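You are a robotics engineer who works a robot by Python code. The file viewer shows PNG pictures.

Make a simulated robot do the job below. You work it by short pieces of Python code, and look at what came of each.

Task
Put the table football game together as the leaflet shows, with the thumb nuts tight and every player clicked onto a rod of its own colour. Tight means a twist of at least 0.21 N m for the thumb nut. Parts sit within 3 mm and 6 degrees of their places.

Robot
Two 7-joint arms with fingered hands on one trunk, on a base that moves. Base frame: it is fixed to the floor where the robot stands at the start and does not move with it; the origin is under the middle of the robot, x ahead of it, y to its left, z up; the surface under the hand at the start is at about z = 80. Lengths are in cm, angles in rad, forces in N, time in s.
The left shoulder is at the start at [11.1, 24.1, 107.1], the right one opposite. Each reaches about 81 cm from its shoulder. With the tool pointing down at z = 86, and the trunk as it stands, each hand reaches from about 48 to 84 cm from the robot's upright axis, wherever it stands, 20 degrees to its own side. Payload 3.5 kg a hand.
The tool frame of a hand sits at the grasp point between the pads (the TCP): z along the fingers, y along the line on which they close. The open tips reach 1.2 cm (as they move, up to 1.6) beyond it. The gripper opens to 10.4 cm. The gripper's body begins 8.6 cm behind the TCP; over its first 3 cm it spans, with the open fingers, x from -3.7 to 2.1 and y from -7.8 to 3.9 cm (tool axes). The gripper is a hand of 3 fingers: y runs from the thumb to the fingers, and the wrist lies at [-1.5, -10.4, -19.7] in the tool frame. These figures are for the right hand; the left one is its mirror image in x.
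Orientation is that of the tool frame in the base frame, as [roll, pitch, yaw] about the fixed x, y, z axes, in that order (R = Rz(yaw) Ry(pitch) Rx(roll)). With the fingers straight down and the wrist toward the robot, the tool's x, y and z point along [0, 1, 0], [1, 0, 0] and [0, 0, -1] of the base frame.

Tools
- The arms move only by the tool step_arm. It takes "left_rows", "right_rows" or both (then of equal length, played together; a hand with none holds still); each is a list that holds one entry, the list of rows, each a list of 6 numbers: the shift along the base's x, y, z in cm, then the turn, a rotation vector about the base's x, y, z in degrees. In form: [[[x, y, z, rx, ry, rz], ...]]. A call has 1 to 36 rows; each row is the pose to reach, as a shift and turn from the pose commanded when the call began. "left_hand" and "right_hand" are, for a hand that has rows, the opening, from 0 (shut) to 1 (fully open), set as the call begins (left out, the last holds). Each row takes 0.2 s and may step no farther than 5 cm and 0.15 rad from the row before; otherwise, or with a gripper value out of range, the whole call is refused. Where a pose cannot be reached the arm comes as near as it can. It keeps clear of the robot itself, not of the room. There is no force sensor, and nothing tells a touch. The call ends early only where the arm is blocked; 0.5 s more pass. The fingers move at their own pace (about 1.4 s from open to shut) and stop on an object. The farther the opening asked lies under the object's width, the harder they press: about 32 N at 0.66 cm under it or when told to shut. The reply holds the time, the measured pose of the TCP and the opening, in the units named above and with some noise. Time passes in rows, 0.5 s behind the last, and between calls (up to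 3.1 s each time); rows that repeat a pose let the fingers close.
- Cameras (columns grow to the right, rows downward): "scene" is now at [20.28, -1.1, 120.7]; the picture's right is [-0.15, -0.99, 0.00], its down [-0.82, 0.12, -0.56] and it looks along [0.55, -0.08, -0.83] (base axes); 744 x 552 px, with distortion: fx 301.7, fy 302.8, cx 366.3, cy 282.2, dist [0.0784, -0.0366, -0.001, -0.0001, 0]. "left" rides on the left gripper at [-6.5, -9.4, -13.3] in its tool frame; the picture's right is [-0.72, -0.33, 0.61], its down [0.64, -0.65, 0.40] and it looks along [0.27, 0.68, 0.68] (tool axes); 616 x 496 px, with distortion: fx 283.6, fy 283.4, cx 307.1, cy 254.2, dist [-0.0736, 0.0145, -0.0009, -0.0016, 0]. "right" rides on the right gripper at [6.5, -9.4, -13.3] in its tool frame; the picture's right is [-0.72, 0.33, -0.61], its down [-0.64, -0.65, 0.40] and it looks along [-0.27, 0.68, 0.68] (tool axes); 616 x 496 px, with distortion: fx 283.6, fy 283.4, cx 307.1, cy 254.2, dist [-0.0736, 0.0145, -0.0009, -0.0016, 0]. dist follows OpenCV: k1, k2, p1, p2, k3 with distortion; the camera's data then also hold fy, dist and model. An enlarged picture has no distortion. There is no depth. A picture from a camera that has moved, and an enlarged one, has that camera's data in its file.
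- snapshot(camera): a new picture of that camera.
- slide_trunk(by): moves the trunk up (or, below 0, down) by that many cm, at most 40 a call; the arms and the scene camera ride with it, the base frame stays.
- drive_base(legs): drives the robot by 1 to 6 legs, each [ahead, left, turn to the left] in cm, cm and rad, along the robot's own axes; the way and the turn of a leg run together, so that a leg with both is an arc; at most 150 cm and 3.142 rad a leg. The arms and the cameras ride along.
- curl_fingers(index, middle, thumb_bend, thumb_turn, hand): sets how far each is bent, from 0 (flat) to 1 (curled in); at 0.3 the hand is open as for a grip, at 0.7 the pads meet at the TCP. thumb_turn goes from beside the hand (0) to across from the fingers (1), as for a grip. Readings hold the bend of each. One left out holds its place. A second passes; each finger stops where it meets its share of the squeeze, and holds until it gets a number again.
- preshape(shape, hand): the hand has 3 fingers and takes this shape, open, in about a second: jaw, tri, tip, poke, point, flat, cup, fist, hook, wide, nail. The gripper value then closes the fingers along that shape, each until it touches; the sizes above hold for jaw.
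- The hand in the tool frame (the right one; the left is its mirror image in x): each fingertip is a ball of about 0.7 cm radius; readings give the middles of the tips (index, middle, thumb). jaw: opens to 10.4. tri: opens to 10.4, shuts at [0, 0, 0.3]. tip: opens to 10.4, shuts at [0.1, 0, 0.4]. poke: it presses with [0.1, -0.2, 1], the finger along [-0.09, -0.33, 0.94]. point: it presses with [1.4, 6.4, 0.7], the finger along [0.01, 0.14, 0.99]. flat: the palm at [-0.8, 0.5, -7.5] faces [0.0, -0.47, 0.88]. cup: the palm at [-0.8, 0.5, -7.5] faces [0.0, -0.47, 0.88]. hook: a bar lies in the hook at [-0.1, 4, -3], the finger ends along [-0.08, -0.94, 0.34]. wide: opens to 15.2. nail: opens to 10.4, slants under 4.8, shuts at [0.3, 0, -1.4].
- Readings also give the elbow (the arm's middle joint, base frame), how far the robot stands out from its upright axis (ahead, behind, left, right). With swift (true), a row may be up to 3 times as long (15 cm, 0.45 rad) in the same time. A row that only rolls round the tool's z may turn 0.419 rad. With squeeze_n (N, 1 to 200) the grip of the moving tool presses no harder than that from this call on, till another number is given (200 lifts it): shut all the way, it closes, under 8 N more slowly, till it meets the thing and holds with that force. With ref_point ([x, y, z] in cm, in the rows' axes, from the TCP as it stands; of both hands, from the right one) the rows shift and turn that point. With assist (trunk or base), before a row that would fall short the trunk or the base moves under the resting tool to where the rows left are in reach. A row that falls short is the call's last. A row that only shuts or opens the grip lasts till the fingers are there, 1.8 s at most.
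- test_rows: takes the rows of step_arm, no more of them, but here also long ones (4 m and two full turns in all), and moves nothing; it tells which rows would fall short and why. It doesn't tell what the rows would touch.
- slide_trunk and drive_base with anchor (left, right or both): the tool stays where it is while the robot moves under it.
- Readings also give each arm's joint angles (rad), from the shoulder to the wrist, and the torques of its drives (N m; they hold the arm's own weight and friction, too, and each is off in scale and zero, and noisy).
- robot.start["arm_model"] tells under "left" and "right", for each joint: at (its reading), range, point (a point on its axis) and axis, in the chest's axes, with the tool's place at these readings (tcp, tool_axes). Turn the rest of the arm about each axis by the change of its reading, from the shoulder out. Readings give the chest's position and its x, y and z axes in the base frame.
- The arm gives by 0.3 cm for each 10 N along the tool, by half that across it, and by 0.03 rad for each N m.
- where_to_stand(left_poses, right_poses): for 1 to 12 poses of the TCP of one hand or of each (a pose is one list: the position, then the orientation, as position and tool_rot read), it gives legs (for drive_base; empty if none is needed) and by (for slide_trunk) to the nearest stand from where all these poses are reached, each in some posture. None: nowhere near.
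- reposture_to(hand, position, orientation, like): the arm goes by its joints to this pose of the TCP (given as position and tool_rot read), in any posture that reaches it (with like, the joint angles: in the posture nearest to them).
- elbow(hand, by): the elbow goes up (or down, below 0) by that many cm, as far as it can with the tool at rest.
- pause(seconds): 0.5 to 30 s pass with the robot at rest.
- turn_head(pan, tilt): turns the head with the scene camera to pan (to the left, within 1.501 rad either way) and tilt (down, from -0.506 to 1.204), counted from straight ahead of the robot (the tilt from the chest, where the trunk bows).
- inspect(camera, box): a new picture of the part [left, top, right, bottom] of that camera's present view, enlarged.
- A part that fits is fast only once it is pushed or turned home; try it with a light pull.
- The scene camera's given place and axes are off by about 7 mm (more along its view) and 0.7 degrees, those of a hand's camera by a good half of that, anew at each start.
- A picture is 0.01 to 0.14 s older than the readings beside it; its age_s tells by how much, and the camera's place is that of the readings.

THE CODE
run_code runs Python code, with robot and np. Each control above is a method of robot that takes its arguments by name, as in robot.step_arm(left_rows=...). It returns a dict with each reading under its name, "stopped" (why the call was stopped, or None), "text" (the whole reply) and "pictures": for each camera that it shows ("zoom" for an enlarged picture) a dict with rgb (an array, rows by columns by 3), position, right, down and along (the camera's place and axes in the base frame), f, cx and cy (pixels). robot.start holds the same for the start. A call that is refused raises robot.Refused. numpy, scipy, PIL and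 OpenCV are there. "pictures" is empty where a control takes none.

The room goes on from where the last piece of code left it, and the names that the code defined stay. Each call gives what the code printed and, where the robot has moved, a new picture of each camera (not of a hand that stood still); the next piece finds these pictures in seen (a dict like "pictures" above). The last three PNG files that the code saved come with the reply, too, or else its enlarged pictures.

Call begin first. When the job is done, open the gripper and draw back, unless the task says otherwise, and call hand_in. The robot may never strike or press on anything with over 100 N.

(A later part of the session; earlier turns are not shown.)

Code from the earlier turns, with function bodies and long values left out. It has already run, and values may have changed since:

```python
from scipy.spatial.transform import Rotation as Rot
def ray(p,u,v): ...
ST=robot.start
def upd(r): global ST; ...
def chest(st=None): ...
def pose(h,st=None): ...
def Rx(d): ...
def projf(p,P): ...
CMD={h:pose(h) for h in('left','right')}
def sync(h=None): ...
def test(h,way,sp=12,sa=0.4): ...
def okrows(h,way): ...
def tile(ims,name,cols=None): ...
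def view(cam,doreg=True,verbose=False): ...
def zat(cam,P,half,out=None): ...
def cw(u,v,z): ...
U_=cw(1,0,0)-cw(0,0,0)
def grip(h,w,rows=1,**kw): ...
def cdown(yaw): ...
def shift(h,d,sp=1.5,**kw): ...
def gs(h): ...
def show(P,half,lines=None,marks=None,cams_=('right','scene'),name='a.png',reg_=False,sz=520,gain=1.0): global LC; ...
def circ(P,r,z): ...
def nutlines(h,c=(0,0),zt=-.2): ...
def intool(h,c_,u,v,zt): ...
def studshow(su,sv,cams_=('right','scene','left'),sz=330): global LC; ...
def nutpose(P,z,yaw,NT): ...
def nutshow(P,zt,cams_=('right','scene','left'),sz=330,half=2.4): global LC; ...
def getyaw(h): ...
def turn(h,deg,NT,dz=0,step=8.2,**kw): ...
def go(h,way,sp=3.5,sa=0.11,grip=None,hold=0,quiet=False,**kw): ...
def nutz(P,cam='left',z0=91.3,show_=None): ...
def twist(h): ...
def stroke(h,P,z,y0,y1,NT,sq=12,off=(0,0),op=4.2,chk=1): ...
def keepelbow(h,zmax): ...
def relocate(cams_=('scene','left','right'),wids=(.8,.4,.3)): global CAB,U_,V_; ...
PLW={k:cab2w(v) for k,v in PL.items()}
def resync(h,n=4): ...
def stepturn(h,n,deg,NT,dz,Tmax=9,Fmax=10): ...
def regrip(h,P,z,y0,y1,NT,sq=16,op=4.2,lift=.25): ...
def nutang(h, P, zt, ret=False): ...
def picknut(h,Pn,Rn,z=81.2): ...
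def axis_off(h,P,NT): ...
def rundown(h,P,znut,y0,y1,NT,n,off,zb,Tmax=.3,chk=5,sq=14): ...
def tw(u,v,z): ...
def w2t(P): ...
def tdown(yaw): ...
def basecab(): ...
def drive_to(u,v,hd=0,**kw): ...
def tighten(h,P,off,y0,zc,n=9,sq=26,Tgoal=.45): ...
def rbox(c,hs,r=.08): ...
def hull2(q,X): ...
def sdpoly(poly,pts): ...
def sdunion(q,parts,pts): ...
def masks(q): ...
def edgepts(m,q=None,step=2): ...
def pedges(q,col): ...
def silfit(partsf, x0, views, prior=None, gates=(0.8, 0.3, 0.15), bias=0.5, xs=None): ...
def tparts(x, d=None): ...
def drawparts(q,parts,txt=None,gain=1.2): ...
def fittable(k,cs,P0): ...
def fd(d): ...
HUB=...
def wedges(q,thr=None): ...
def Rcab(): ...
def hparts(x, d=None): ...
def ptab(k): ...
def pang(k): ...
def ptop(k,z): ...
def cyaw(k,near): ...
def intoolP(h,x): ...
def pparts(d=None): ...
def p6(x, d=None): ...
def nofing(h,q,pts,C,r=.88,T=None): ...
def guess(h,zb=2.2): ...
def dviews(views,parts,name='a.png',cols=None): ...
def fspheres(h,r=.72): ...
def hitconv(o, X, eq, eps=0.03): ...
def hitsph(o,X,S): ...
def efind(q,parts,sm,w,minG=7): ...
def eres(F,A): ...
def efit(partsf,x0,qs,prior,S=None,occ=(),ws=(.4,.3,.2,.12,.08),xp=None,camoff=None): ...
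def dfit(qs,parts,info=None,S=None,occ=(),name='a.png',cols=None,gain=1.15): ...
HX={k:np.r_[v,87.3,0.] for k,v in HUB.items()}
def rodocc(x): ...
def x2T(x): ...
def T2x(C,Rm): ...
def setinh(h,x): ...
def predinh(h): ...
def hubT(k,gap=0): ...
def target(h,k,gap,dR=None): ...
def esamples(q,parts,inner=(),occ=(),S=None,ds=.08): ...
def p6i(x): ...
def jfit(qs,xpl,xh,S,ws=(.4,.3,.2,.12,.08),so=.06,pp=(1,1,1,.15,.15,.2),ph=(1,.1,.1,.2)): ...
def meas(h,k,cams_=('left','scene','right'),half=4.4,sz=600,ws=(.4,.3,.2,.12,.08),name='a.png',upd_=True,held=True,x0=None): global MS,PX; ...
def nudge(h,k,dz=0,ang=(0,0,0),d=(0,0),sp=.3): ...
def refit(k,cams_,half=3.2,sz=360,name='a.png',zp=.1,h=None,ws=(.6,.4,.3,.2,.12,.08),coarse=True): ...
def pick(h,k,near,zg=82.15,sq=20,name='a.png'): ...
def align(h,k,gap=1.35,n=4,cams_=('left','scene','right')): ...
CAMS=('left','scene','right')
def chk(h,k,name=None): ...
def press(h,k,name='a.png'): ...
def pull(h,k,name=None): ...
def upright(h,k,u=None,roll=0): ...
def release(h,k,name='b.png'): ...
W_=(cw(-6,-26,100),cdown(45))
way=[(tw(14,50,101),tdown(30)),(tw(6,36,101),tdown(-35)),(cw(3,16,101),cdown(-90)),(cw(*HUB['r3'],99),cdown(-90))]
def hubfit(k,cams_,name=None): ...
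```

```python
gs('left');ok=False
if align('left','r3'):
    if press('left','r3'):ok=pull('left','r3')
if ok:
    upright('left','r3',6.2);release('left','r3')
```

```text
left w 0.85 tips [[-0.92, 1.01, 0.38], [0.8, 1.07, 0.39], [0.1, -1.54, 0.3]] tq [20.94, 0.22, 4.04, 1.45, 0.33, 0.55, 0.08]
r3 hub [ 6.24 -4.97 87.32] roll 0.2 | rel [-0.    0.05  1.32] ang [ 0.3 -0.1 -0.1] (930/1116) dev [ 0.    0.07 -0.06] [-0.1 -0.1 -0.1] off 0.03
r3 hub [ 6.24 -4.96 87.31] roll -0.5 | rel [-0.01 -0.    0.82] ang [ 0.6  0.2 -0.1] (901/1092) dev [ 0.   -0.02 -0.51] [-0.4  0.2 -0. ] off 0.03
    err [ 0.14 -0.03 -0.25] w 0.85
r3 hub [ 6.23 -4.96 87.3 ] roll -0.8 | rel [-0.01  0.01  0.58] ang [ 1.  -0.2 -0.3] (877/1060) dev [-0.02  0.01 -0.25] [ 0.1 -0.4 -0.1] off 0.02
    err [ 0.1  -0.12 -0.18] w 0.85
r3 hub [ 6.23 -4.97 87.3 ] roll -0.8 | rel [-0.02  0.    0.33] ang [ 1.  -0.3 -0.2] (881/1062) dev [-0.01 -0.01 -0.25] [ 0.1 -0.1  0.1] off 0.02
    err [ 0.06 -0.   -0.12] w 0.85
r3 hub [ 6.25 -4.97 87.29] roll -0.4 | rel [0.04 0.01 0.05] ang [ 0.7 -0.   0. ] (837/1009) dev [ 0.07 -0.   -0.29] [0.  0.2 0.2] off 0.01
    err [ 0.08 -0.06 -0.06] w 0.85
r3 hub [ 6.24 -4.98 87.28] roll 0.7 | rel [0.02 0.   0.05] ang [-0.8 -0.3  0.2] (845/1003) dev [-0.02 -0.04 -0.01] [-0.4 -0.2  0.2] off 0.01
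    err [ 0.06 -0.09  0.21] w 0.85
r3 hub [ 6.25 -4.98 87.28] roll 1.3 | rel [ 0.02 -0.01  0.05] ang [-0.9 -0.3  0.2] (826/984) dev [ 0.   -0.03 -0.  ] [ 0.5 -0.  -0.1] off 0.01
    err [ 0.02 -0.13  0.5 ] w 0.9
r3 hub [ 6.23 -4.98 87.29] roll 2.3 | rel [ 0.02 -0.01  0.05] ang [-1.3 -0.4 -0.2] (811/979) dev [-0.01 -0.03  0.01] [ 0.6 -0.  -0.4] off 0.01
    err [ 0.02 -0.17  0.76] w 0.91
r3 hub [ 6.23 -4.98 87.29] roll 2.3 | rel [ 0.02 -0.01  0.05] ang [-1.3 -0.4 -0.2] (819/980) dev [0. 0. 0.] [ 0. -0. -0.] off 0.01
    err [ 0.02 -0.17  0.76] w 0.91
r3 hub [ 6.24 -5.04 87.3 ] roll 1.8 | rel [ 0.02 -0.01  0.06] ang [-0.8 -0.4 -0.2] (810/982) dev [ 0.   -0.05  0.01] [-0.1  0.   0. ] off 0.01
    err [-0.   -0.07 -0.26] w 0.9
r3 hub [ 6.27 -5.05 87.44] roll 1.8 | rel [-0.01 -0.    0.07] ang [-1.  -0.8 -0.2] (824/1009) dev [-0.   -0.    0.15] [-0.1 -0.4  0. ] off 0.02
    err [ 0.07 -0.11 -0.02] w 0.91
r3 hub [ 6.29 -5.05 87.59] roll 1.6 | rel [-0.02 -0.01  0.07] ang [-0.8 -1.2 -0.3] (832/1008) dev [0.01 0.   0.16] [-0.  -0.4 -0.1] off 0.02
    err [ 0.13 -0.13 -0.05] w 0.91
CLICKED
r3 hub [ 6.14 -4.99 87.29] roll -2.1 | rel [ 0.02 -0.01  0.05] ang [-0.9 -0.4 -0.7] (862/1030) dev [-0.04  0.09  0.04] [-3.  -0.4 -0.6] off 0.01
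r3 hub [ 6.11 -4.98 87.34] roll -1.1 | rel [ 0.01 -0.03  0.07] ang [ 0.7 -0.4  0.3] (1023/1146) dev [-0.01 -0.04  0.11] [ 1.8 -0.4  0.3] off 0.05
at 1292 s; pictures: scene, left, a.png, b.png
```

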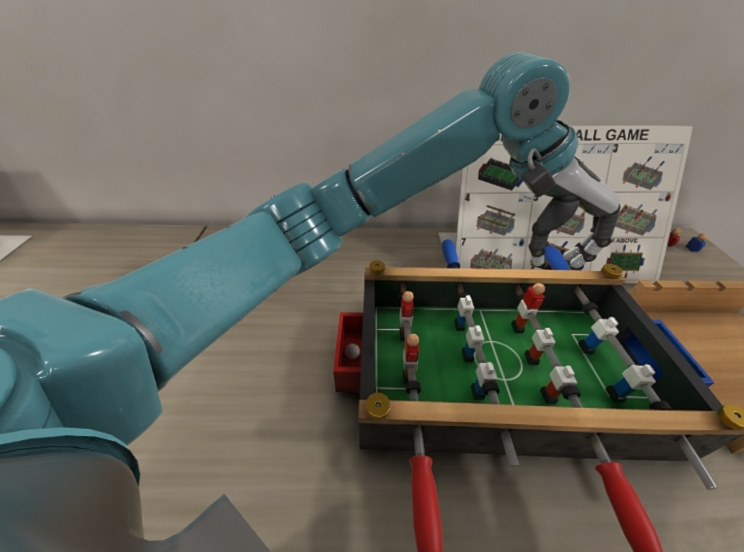

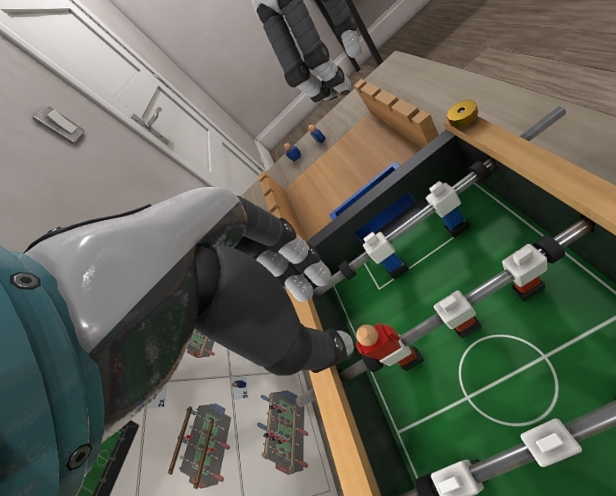

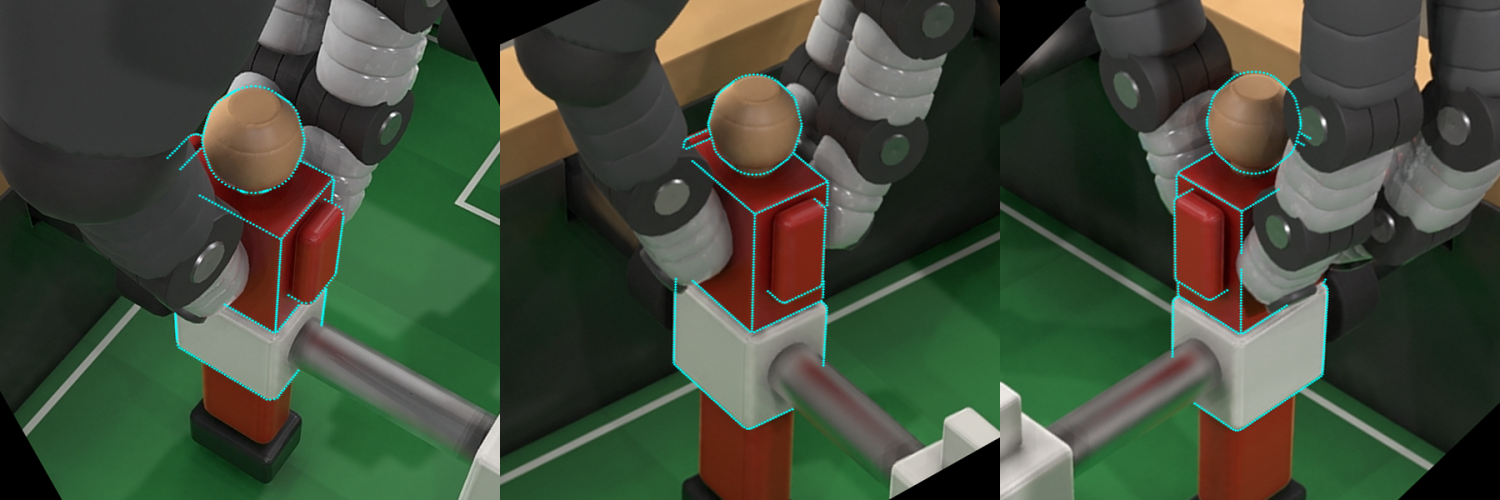

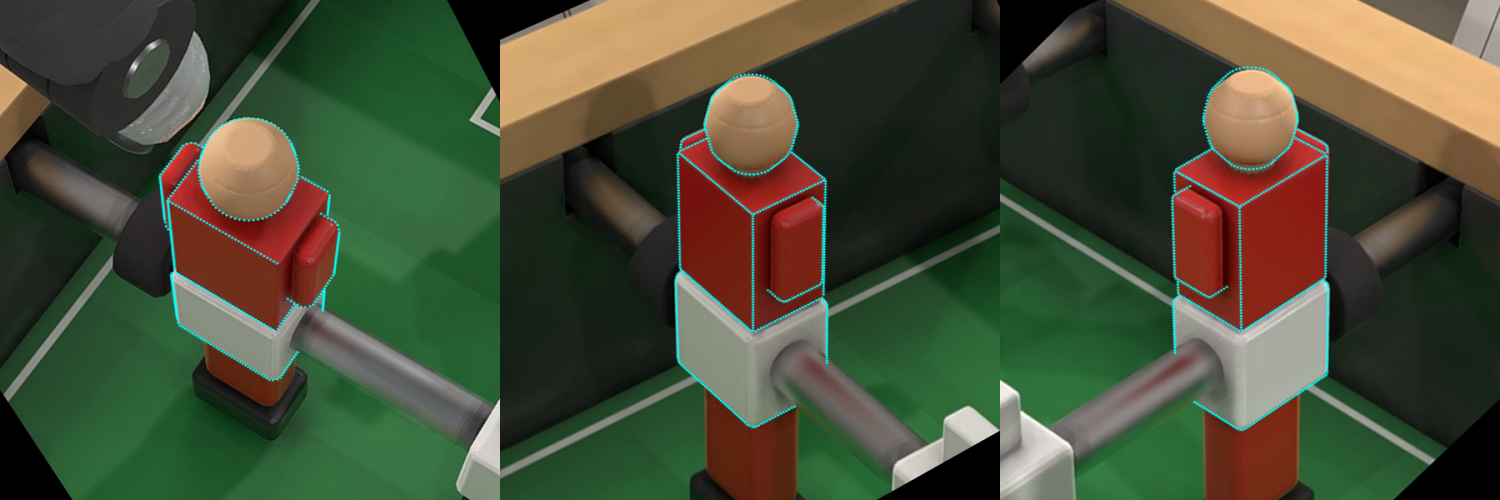

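```python
way=[(cw(5,-4,101),cdown(-90)),(cw(4,16,101),cdown(-90)),(tw(10,38,101),tdown(-30)),(ptop('R3',98),tdown(17.2)),(ptop('R3',90),tdown(17.2))]
assert okrows('left',way)
go('left',way);resync('left')
assert refit('R3',['left'],h='left',name=None)>.7
pick('left','R3',17)
W_=(cw(-9,-26,100),cdown(48))
if okrows('right',W_): go('right',W_)
way=[(tw(18,52,101),tdown(10)),(tw(6,36,101),tdown(-35)),(cw(1,16,101),cdown(-90)),(cw(*HUB['r4'],100),cdown(-90))]
assert okrows('left',way)
go('left',way)
HX['r4']=HX['r3']-[6.2,0,0,0]
assert hubfit('r4',CAMS)>.6
go('left',target('left','r4',2.6),sp=2)
meas('left','r4',name='b.png',ws=(.6,.4,.3,.2,.12,.08))
```

```text
left at [24.21 58.89 89.98] err [ 0.04  0.08 -0.02] [-0.04 -0.06  0.14] w 2.99
resync [ 0.06 -0.04  0.02] [0.06 0.02 0.04] [ 0.02 -0.03  0.14]
R3 [24.62 58.31 80.  ] dz -0.07 wide -71.8 251 258
R3 [24.6  58.35 80.  ] dz -0.05 wide -71.5 194 196
R3 [24.72 58.29 80.  ] dz 0.03 wide -70.7 249 322
in tool [-0.19  0.21  2.08]
left w 1.21 tips [[-0.97, 1.19, 0.41], [0.94, 1.3, 0.37], [0.1, -1.32, 0.2]] tq [4.71, 7.17, 4.32, -1.97, -0.34, 0.29, 0.07]
left w 1.18 tips [[-0.97, 1.19, 0.41], [0.94, 1.3, 0.37], [0.1, -1.32, 0.2]] tq [3.19, 6.36, 4.84, -2.38, -0.42, 0.3, 0.0]
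right at [ -8.96 -26.05  99.78] err [ 0.04 -0.05 -0.22] [-0.3   0.12  0.  ] w 4.4
left at [-0.12 -5.05 99.95] err [-0.11 -0.06 -0.05] [ 0.2  -0.32 -0.08] w 1.19
r4 [-0.04 -5.   87.31] roll 0.1 436 482
left at [-0.09 -5.27 93.17] err [-0.04 -0.07  0.02] [-0.01 -0.41 -0.08] w 1.19
r4 hub [-0.06 -5.   87.34] roll 0.4 | rel [ 0.   -0.17  2.68] ang [ 1.4 -1.7 -0.9] (966/1152) dev [-0.02 -0.19  0.11] [ 1.7 -1.7 -0.9] off 0.02
at 1315 s; pictures: scene, right, left, a.png, b.png
```

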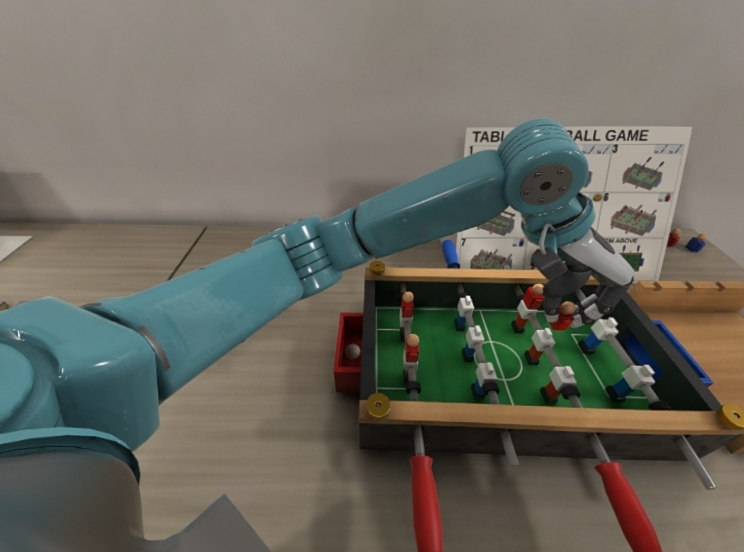

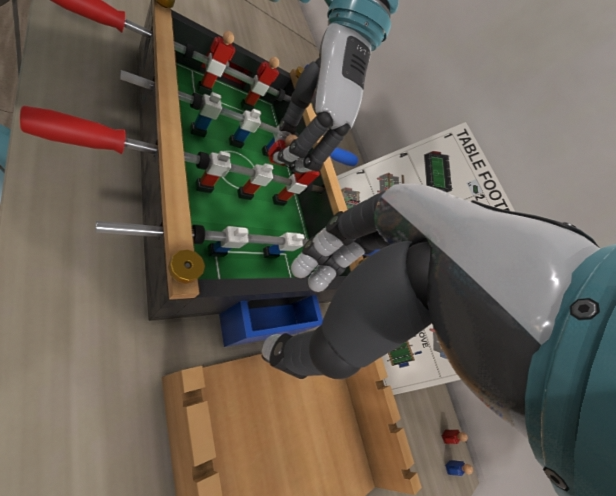

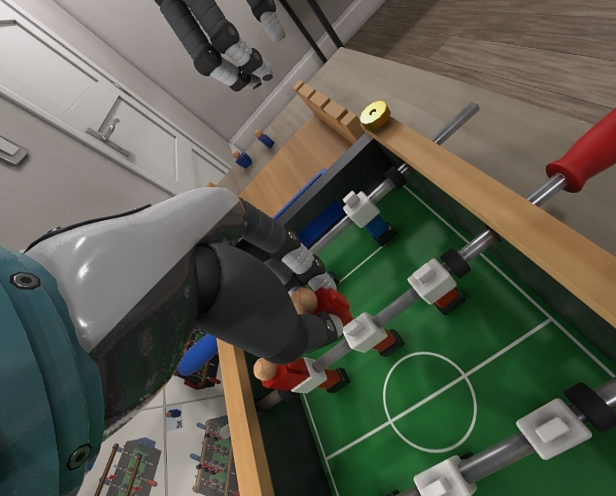

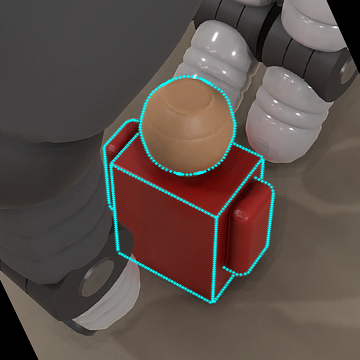

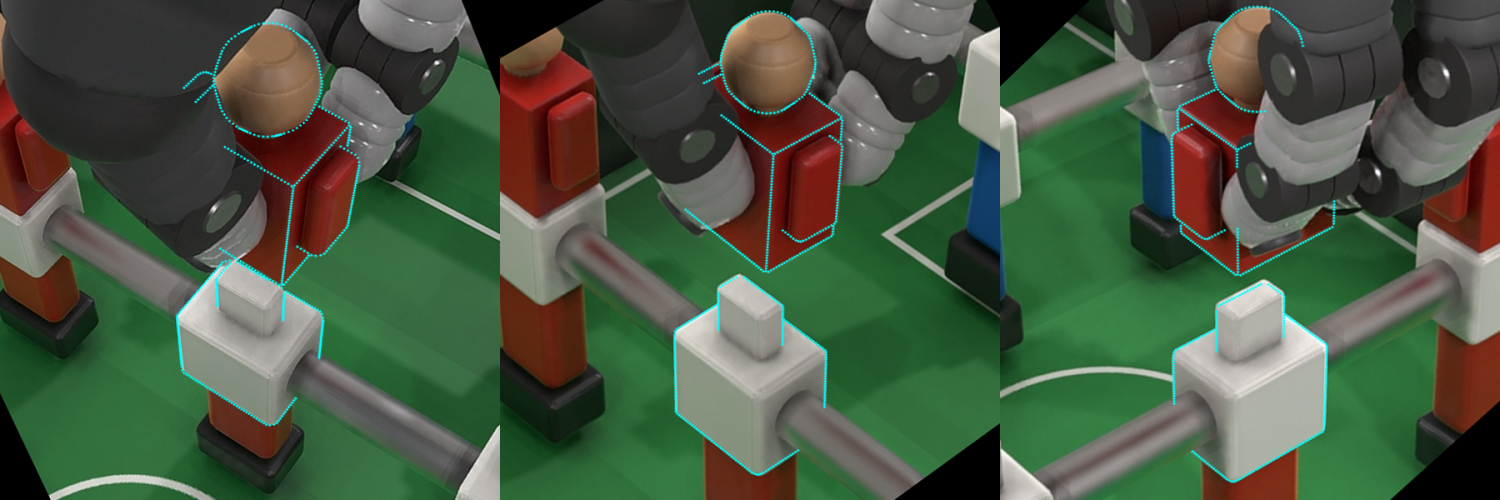

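```python
def seat(h,k,u):
    ok=False
    if align(h,k,cams_=CAMS):
        if press(h,k):ok=pull(h,k)
    else:print('not aligned')
    if ok:upright(h,k,u);release(h,k)
    return ok
seat('left','r4',0.0)
```

```text
r4 hub [-0.06 -5.   87.32] roll 0.2 | rel [0.06 0.02 1.37] ang [-0.  -0.  -0.4] (898/1054) dev [0.06 0.03 0.  ] [-0.3  0.  -0.4] off 0.02
r4 hub [-0.06 -5.   87.31] roll -0.4 | rel [ 0.02 -0.02  0.73] ang [ 0.5 -0.1  0. ] (842/984) dev [-0.03 -0.02 -0.65] [-0.  -0.1  0.4] off 0.02
    err [-0.05 -0.02 -0.15] w 1.19
r4 hub [-0.05 -5.   87.29] roll -0.8 | rel [ 0.01 -0.02  0.42] ang [ 0.8 -0.   0. ] (822/967) dev [-0.01 -0.   -0.33] [-0.1  0.   0. ] off 0.02
    err [-0.02  0.02 -0.16] w 1.19
r4 hub [-0.04 -5.   87.28] roll 0.0 | rel [ 0.02 -0.02  0.21] ang [ 0.1 -0.  -0. ] (815/955) dev [ 0.02 -0.02 -0.22] [ 0.   0.  -0.1] off 0.01
    err [ 0.02 -0.04 -0.05] w 1.19
r4 hub [-0.04 -5.01 87.27] roll 0.1 | rel [ 0.01 -0.    0.07] ang [-0.5 -0.5  0. ] (802/927) dev [-0.01  0.01 -0.14] [-0.5 -0.5  0.1] off 0.01
    err [-0.12  0.01  0.08] w 1.19
r4 hub [-0.05 -5.01 87.27] roll 0.5 | rel [0.02 0.   0.06] ang [-0.9 -0.6 -0.1] (798/927) dev [ 0.   -0.   -0.01] [ 0.1 -0.  -0.2] off 0.02
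    err [-0.11 -0.02  0.36] w 1.12
r4 hub [-0.04 -5.01 87.27] roll 0.8 | rel [ 0.01 -0.01  0.06] ang [-0.8 -0.5 -0.2] (800/937) dev [ 0.   -0.02 -0.01] [ 0.4  0.1 -0. ] off 0.02
    err [-0.06 -0.03  0.66] w 1.12
r4 hub [-0.04 -5.01 87.27] roll 0.8 | rel [ 0.01 -0.01  0.06] ang [-0.7 -0.5 -0.2] (795/934) dev [-0.  0.  0.] [ 0. -0.  0.] off 0.01
    err [-0.06 -0.03  0.66] w 1.12
r4 hub [-0.04 -4.98 87.26] roll 0.2 | rel [ 0.01 -0.01  0.06] ang [-0.3 -0.5 -0.2] (803/947) dev [-0.    0.04 -0.01] [-0.2 -0.   0. ] off 0.02
    err [-0.03 -0.07 -0.15] w 1.11
r4 hub [-0.   -5.   87.36] roll 0.2 | rel [-0.   -0.01  0.07] ang [-0.2 -1.  -0.1] (791/929) dev [ 0.03 -0.01  0.11] [ 0.1 -0.5  0.1] off 0.03
    err [-0.01  0.04 -0.09] w 1.06
r4 hub [ 0.02 -5.01 87.46] roll -0.1 | rel [-0.02 -0.02  0.08] ang [ 0.  -1.4 -0.1] (800/937) dev [ 0.01 -0.02  0.1 ] [-0.1 -0.4 -0. ] off 0.03
    err [-0.02 -0.02 -0.22] w 1.07
CLICKED
r4 hub [-0.05 -5.01 87.27] roll -1.4 | rel [0.02 0.   0.06] ang [-1.  -0.5 -0.3] (784/928) dev [-0.03  0.03  0.02] [-2.3 -0.5 -0.3] off 0.02
r4 hub [-0.07 -4.99 87.32] roll -3.5 | rel [ 0.   -0.03  0.07] ang [ 0.6 -0.2 -0.2] (1059/1149) dev [-0.02  0.04  0.12] [-1.5 -0.2 -0.1] off 0.04
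at 1328 s; pictures: scene, left, a.png, b.png
```

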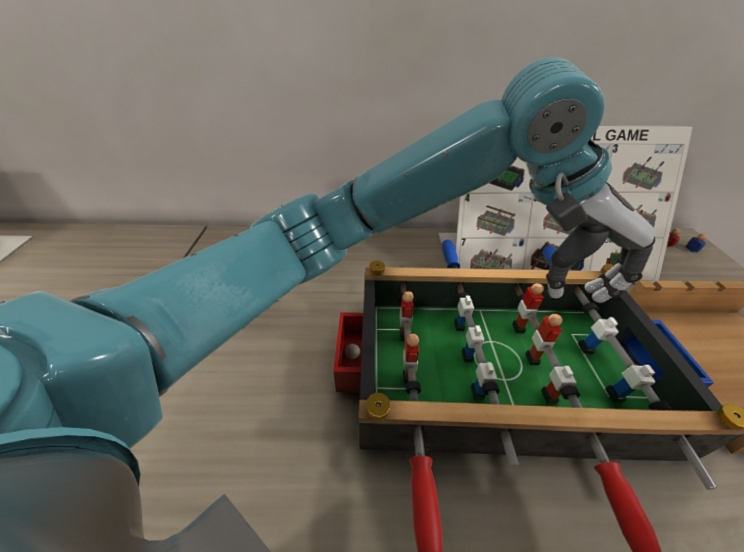

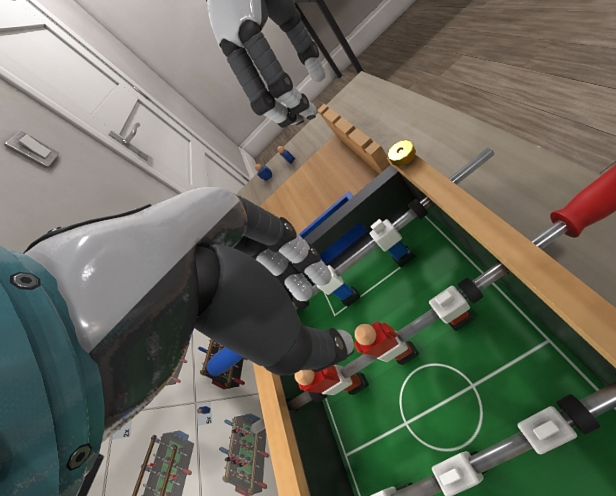

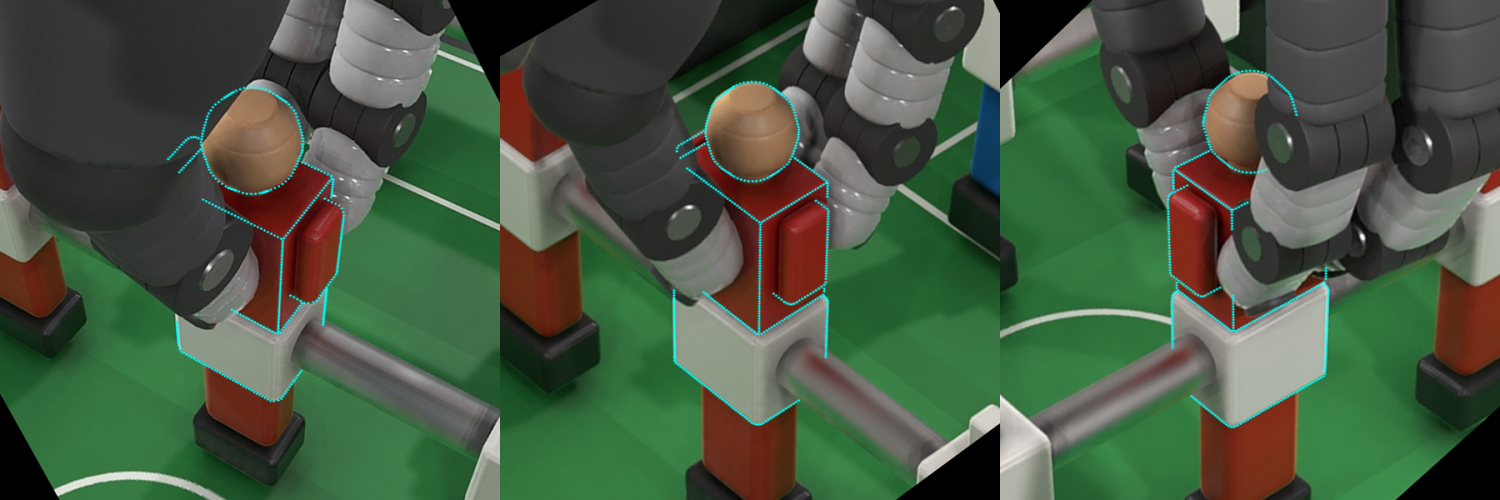

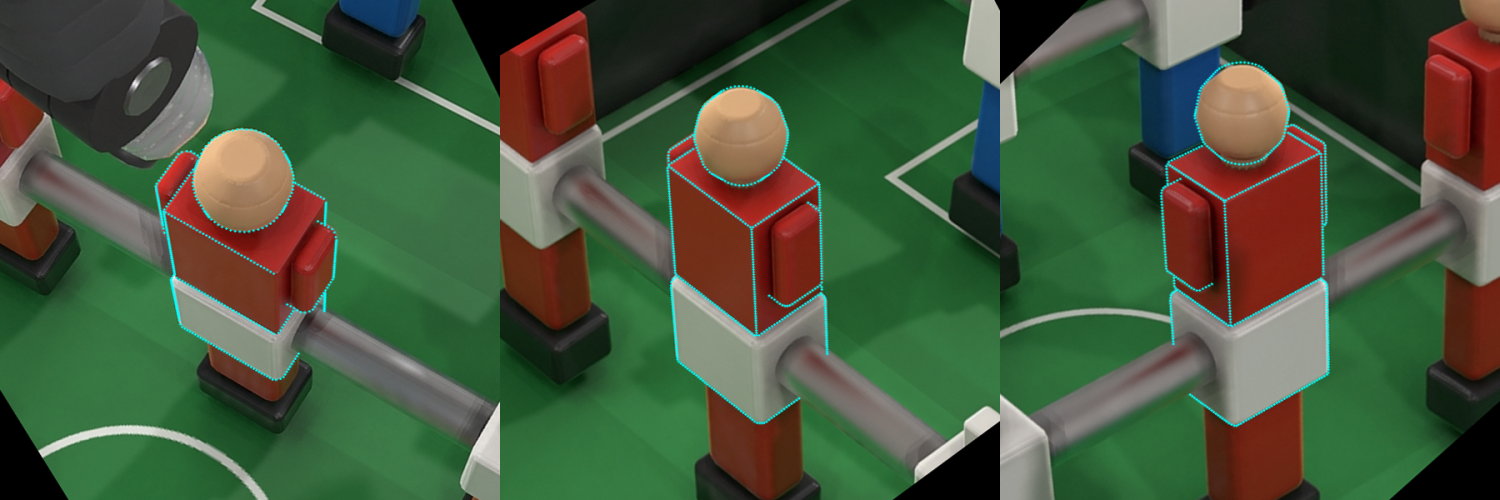

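```python
go('left',[(cw(0,-4,103),cdown(-90)),(cw(-2,22,105),cdown(-75))])
go('right',(cw(-22,-24,105),cdown(20)))
r=upd(robot.slide_trunk(by=float(117.6-chest()[0][2])));sync()
print(w2t(chest()[0]),[w2t(pose(h)[0]) for h in ('left','right')])
drive_to(*basecab()[0],0)
drive_to(-47,-32,0)
r=upd(robot.turn_head(pan=-0.5,tilt=0.6))
print([w2t(pose(h)[0]) for h in ('left','right')])
```

```text
left at [ -1.97  21.89 104.88] err [ 0.05 -0.11 -0.12] [-0.29 -0.13 -0.01] w 3.11
right at [-22.09 -23.91 104.97] err [-0.1   0.07 -0.03] [-0.14  0.02 -0.13] w 4.4
[-42.58  24.68 117.38] [array([ -2.01,  21.91, 112.7 ]), array([-22.65, -23.7 , 112.73])]
base None (array([-47.18,  28.18]), 0.7) chest [-41.4   28.24 117.35]
base None (array([-46.65, -31.51]), 0.6) chest [-41.36 -31.53 117.48]
[array([ -7.43,  -8.81, 112.87]), array([  4.19, -57.4 , 112.83])]
at 1341 s; pictures: scene, right, left
```

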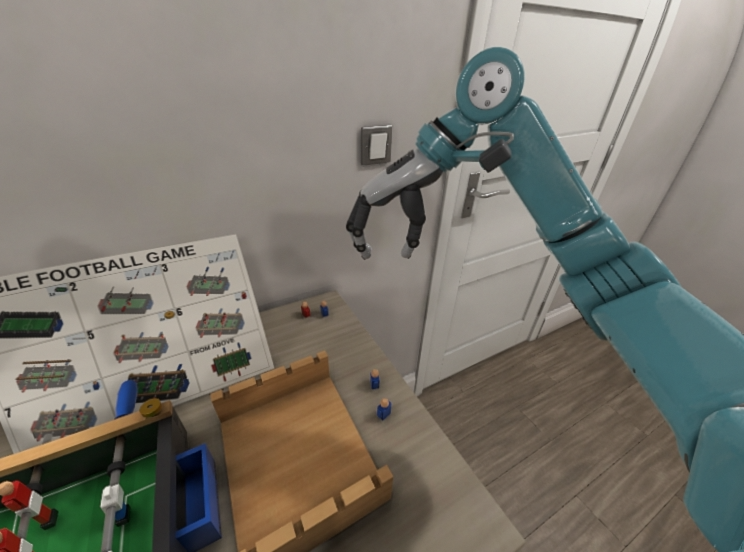

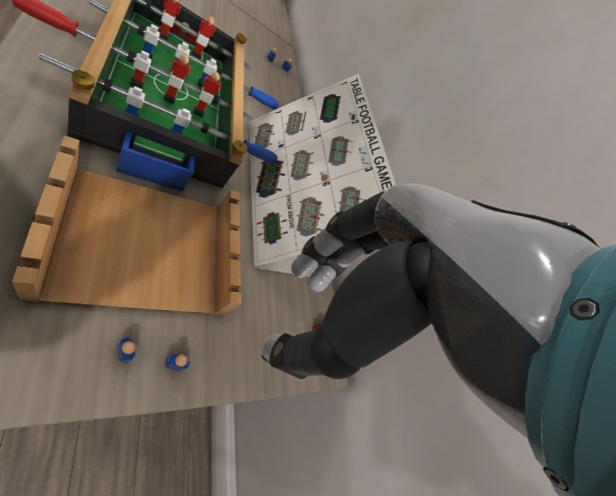

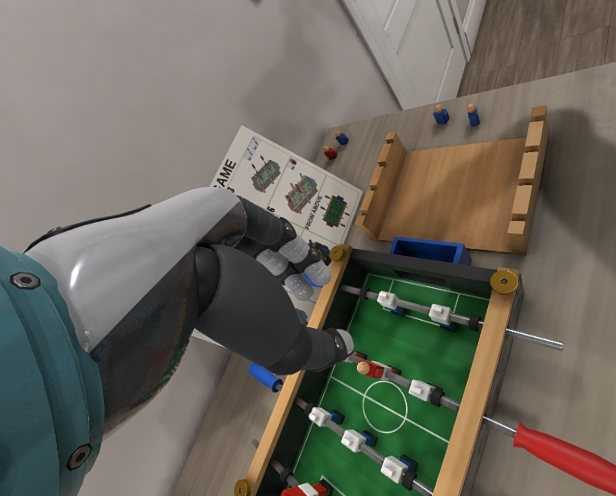

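```python
relocate()
go('right',(tw(4,-57,110),tdown(60)))
CR={k:[] for k in ['R5','B3','B4','B5']}
for cam in ['left','scene','right']:
    q=view(cam,True)
    for k in CR:
        G=PLW[k]+[0,0,.6];uv=projf(q,G)[0];H,W=q['rgb'].shape[:2]
        if 12<uv[0]<W-12 and 12<uv[1]<H-12:CR[k].append(zat(cam,G,4,300))
ims=[]
for k in CR:
    x=fittable(k,CR[k],PLW[k]);ims+=[drawparts(c_,tparts(x),txt=k) for c_ in CR[k]]+[np.zeros((300,300,3),np.uint8)]*(3-len(CR[k]))
tile(ims,'a.png',3)
```

```text
cab 46.92 -6.97 9.35 n=308 rms 0.047
right at [  5.01 -56.92 110.13] err [-0.15 -0.08  0.13] [-0.03  0.01  0.08] w 4.4
R5 [ 34.32 -51.5   80.01] wide axis 8.2 (410, 0.023862870659784007)
B3 [ 32.3  -56.11  79.98] wide axis -5.0 (353, 0.021058685639807485)
B4 [  5.77 -57.1   80.  ] wide axis -19.8 (457, 0.02912468659840266)
B5 [ -0.92 -55.42  79.96] wide axis -74.7 (414, 0.029230305476504667)
at 1341 s; pictures: scene, right, a.png
```

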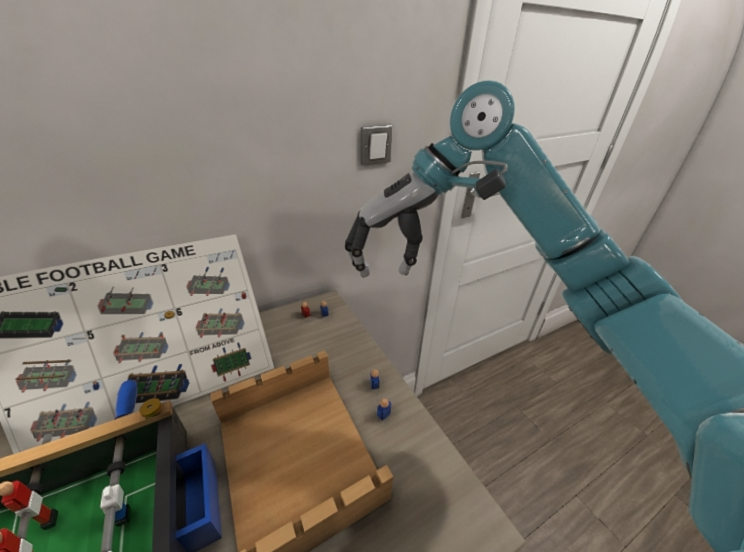

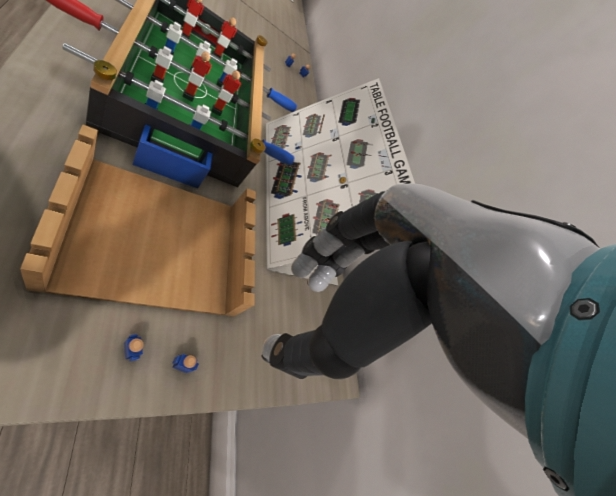

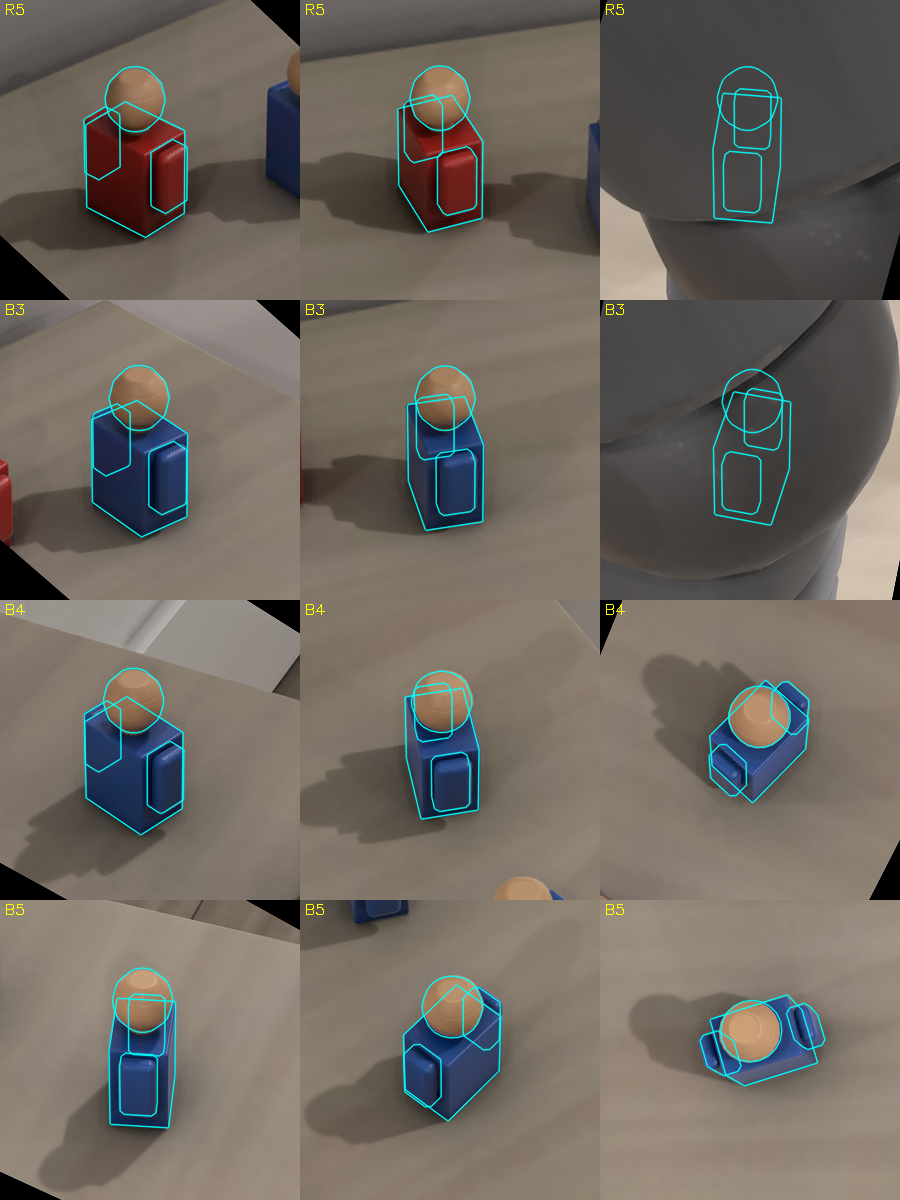

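```python
q=view('scene',False)
for px in [(361,126),(393,125),(360,166),(391,163)]:
    o,w=ray(q,*px);o_=w2t(o);w_=w2t(o+w)-o_;print('switch',o_+w_*(43.3-o_[0])/w_[0])
print({k:v for k,v in ST.items() if 'stands' in k or 'out' in k})
drive_to(-47,-41,0);drive_to(-47,-41,40)
r=upd(robot.slide_trunk(by=float(109.5-chest()[0][2])));sync()
r=upd(robot.turn_head(pan=-0.68,tilt=0.7))
print(w2t(chest()[0]),[w2t(pose(h)[0]) for h in ('left','right')])
def tiltR(yaw,tilt):
    Rm=tdown(yaw);return Rot.from_rotvec(Rm[:,1]*np.radians(tilt)).as_matrix()@Rm
for k,y,t in [('R5',98.2,-12),('B3',85,-8),('B4',70,0),('B5',15,0)]:
    Rm=tiltR(y,t);P=ptop(k,82.15);print(k,'wrist',w2t(P+Rm@[-1.5,-10.4,-19.7]),test('right',[(P+[0,0,14],Rm),(P,Rm)])[:200])
for k in ['r5','b4','b5','b1','b3']:
    P=cw(*HUB[k],90.5);print(k,test('right',[(P+[0,0,10],tiltR(90,-12)),(P,tiltR(90,-12))])[:200])
```

```text
switch [ 43.3  -73.46 123.75]
switch [ 43.3  -82.55 123.45]
switch [ 43.3  -73.13 114.76]
switch [ 43.3  -82.55 114.49]
{"right joints allow a turn about the tool's z of": [3.665, -1.745], 'stands out': [55.0, 24.0, 57.0, 53.2]}
base None (array([-46.9 , -41.27]), 1.1) chest [-41.63 -41.06 117.44]
base None (array([-47.03, -41.43]), 40.4) chest [-42.88 -37.58 117.48]
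[-40.73 -35.75 109.25] [array([-31.6 ,   1.39, 104.95]), array([  7.89, -28.3 , 102.21])]
R5 wrist [ 33.21 -62.17 101.73] every row is in reach
right fingertips at the last pose, as now bent (base frame): [[88.6, -48.8, 81.4], [90.0, -48.3, 81.7], [91.2, -54.1, 81.7]]
B3 wrist [ 30.14 -66.36 101.87] every row is in reach
right fingertips at the last pose, as now bent (base frame): [[88.0, -53.4, 81.5], [89.5, -53.2, 81.7], [89.3, -59.2, 81.7]]
B4 wrist [  3.62 -67.39 101.85] every row is in reach
right fingertips at the last pose, as now bent (base frame): [[62.7, -58.9, 81.6], [64.3, -59.2, 81.6], [62.5, -64.9, 81.7]]
B5 wrist [-10.58 -59.56 101.85] right hand would fall short: row 3, 4, 5, 6 (row 3: joint 4 at its end (1 is at the shoulder); short by 5.4 cm and 0.279 rad; the last pose is in reach with the trunk moved by 10.0 cm; with assist the
r5 every row is in reach
right fingertips at the last pose, as now bent (base frame): [[40.4, -10.1, 89.8], [42.0, -9.8, 90.1], [42.2, -15.7, 90.0]]
b4 every row is in reach
right fingertips at the last pose, as now bent (base frame): [[50.1, -18.6, 89.8], [51.7, -18.3, 90.1], [52.0, -24.2, 90.0]]
b5 every row is in reach
right fingertips at the last pose, as now bent (base frame): [[42.2, -19.9, 89.8], [43.8, -19.6, 90.1], [44.1, -25.5, 90.0]]
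b1 every row is in reach
right fingertips at the last pose, as now bent (base frame): [[51.0, 1.8, 89.8], [52.6, 2.1, 90.1], [52.9, -3.9, 90.0]]
b3 every row is in reach
right fingertips at the last pose, as now bent (base frame): [[38.8, -0.2, 89.8], [40.3, 0.1, 90.1], [40.6, -5.9, 90.0]]
at 1348 s; pictures: scene, right, left
```

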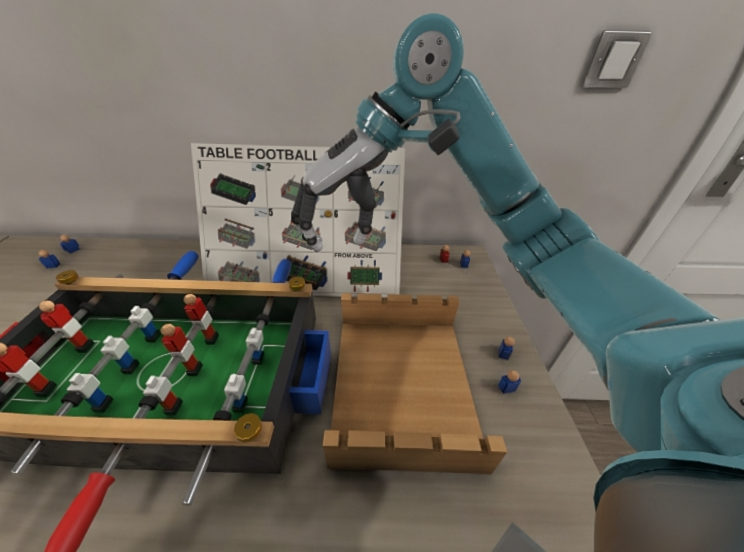

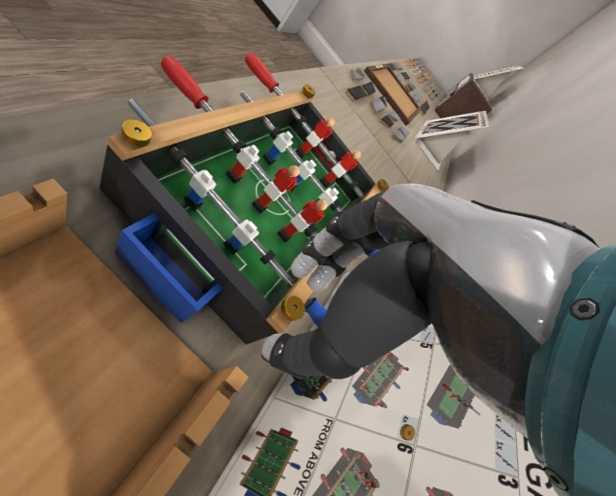

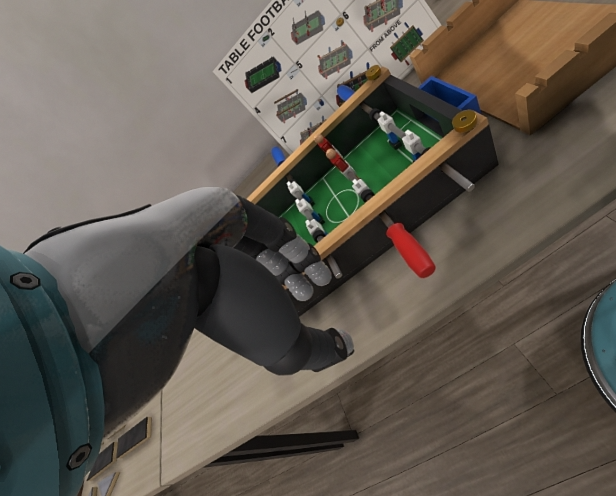

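```python
relocate()
grip('right',2.7,squeeze_n=20)
Rm=tiltR(98.2,-12)
way=[(tw(12,-52,100),tdown(85)),(tw(27,-53,96),Rm),(ptop('R5',90),Rm)]
assert okrows('right',way)
go('right',way);resync('right');gs('right')
refit('B3',['right'],h='right',name='b.png');refit('R5',['right'],h='right')
```

```text
cab 46.77 -6.96 9.34 n=325 rms 0.091
right at [ 35.54 -50.8   89.91] err [-0.03  0.09 -0.09] [ 0.18  0.45 -0.06] w 2.53
resync [-0.08  0.12 -0.12] [0.03 0.04 0.07] [-0.27  0.36 -0.04]
right w 2.53 tips [[0.9, 1.97, 0.4], [-0.91, 2.01, 0.39], [-0.01, -2.11, 0.28]] tq [10.58, 3.12, 2.22, 4.25, 0.57, 0.1, 0.14]
B3 [ 32.06 -55.99  80.  ] dz 0.01 wide -2.4 222 225
R5 [ 34.12 -51.37  80.  ] dz -0.02 wide 6.6 273 293
at 1355 s; pictures: scene, right, b.png, a.png
```

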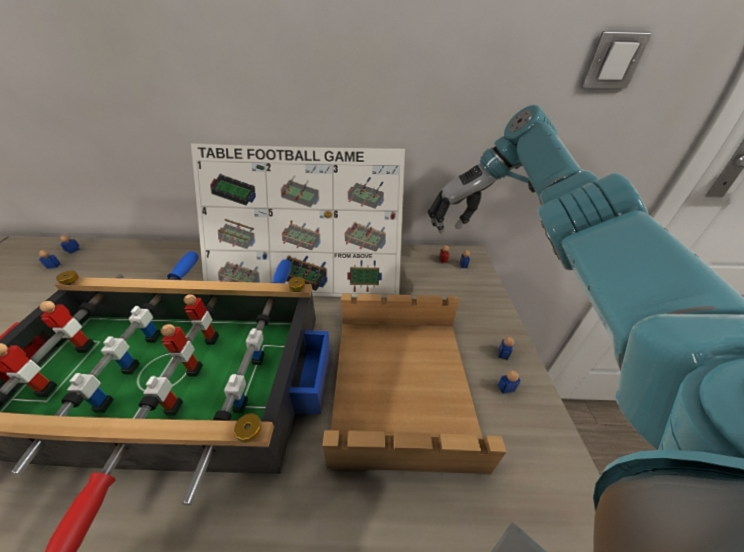

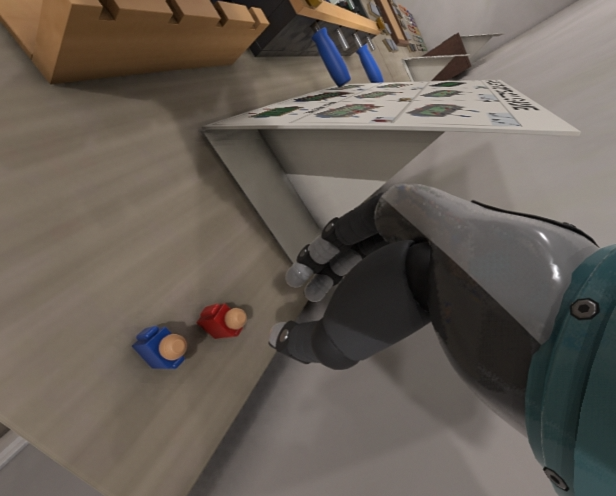

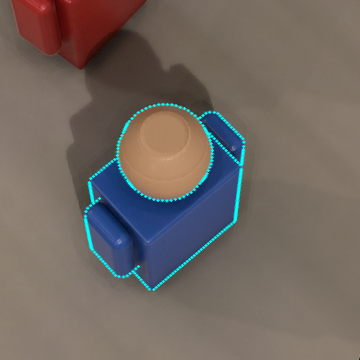

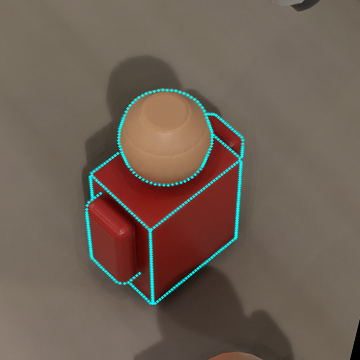

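```python
def gpose(k,near,tilt,z,dyaw=0):
    Rm=tiltR(cyaw(k,near)+dyaw,tilt);P=ptop(k,z-.37)-Rm@[0,0,.37];return P,Rm
go('right',gpose('R5',98,-11,86.3,1.5),sp=2);refit('R5',['right'],h='right',name=None,zp=.15)
go('right',gpose('R5',98,-11,83.8,1.5),sp=1);refit('R5',['right'],h='right',name=None,zp=.15,coarse=False);refit('B3',['right'],h='right',name=None,zp=.15,coarse=False)
show((ptop('R5',83)+ptop('B3',83))/2,5,cams_=('right','scene'),sz=560)
```

```text
right at [ 35.23 -50.73  86.38] err [-0.06  0.04  0.09] [ 0.05 -0.04  0.18] w 2.53
R5 [ 34.18 -51.49  80.  ] dz -0.12 wide 6.3 259 303
right at [ 35.53 -50.91  83.7 ] err [ 0.19  0.02 -0.09] [-0.03 -0.19 -0.04] w 2.53
R5 [ 34.12 -51.35  80.  ] dz -0.13 wide 5.9 226 283
B3 [ 32.04 -56.01  80.  ] dz -0.05 wide -3.4 249 292
at 1357 s; pictures: scene, right, a.png
```

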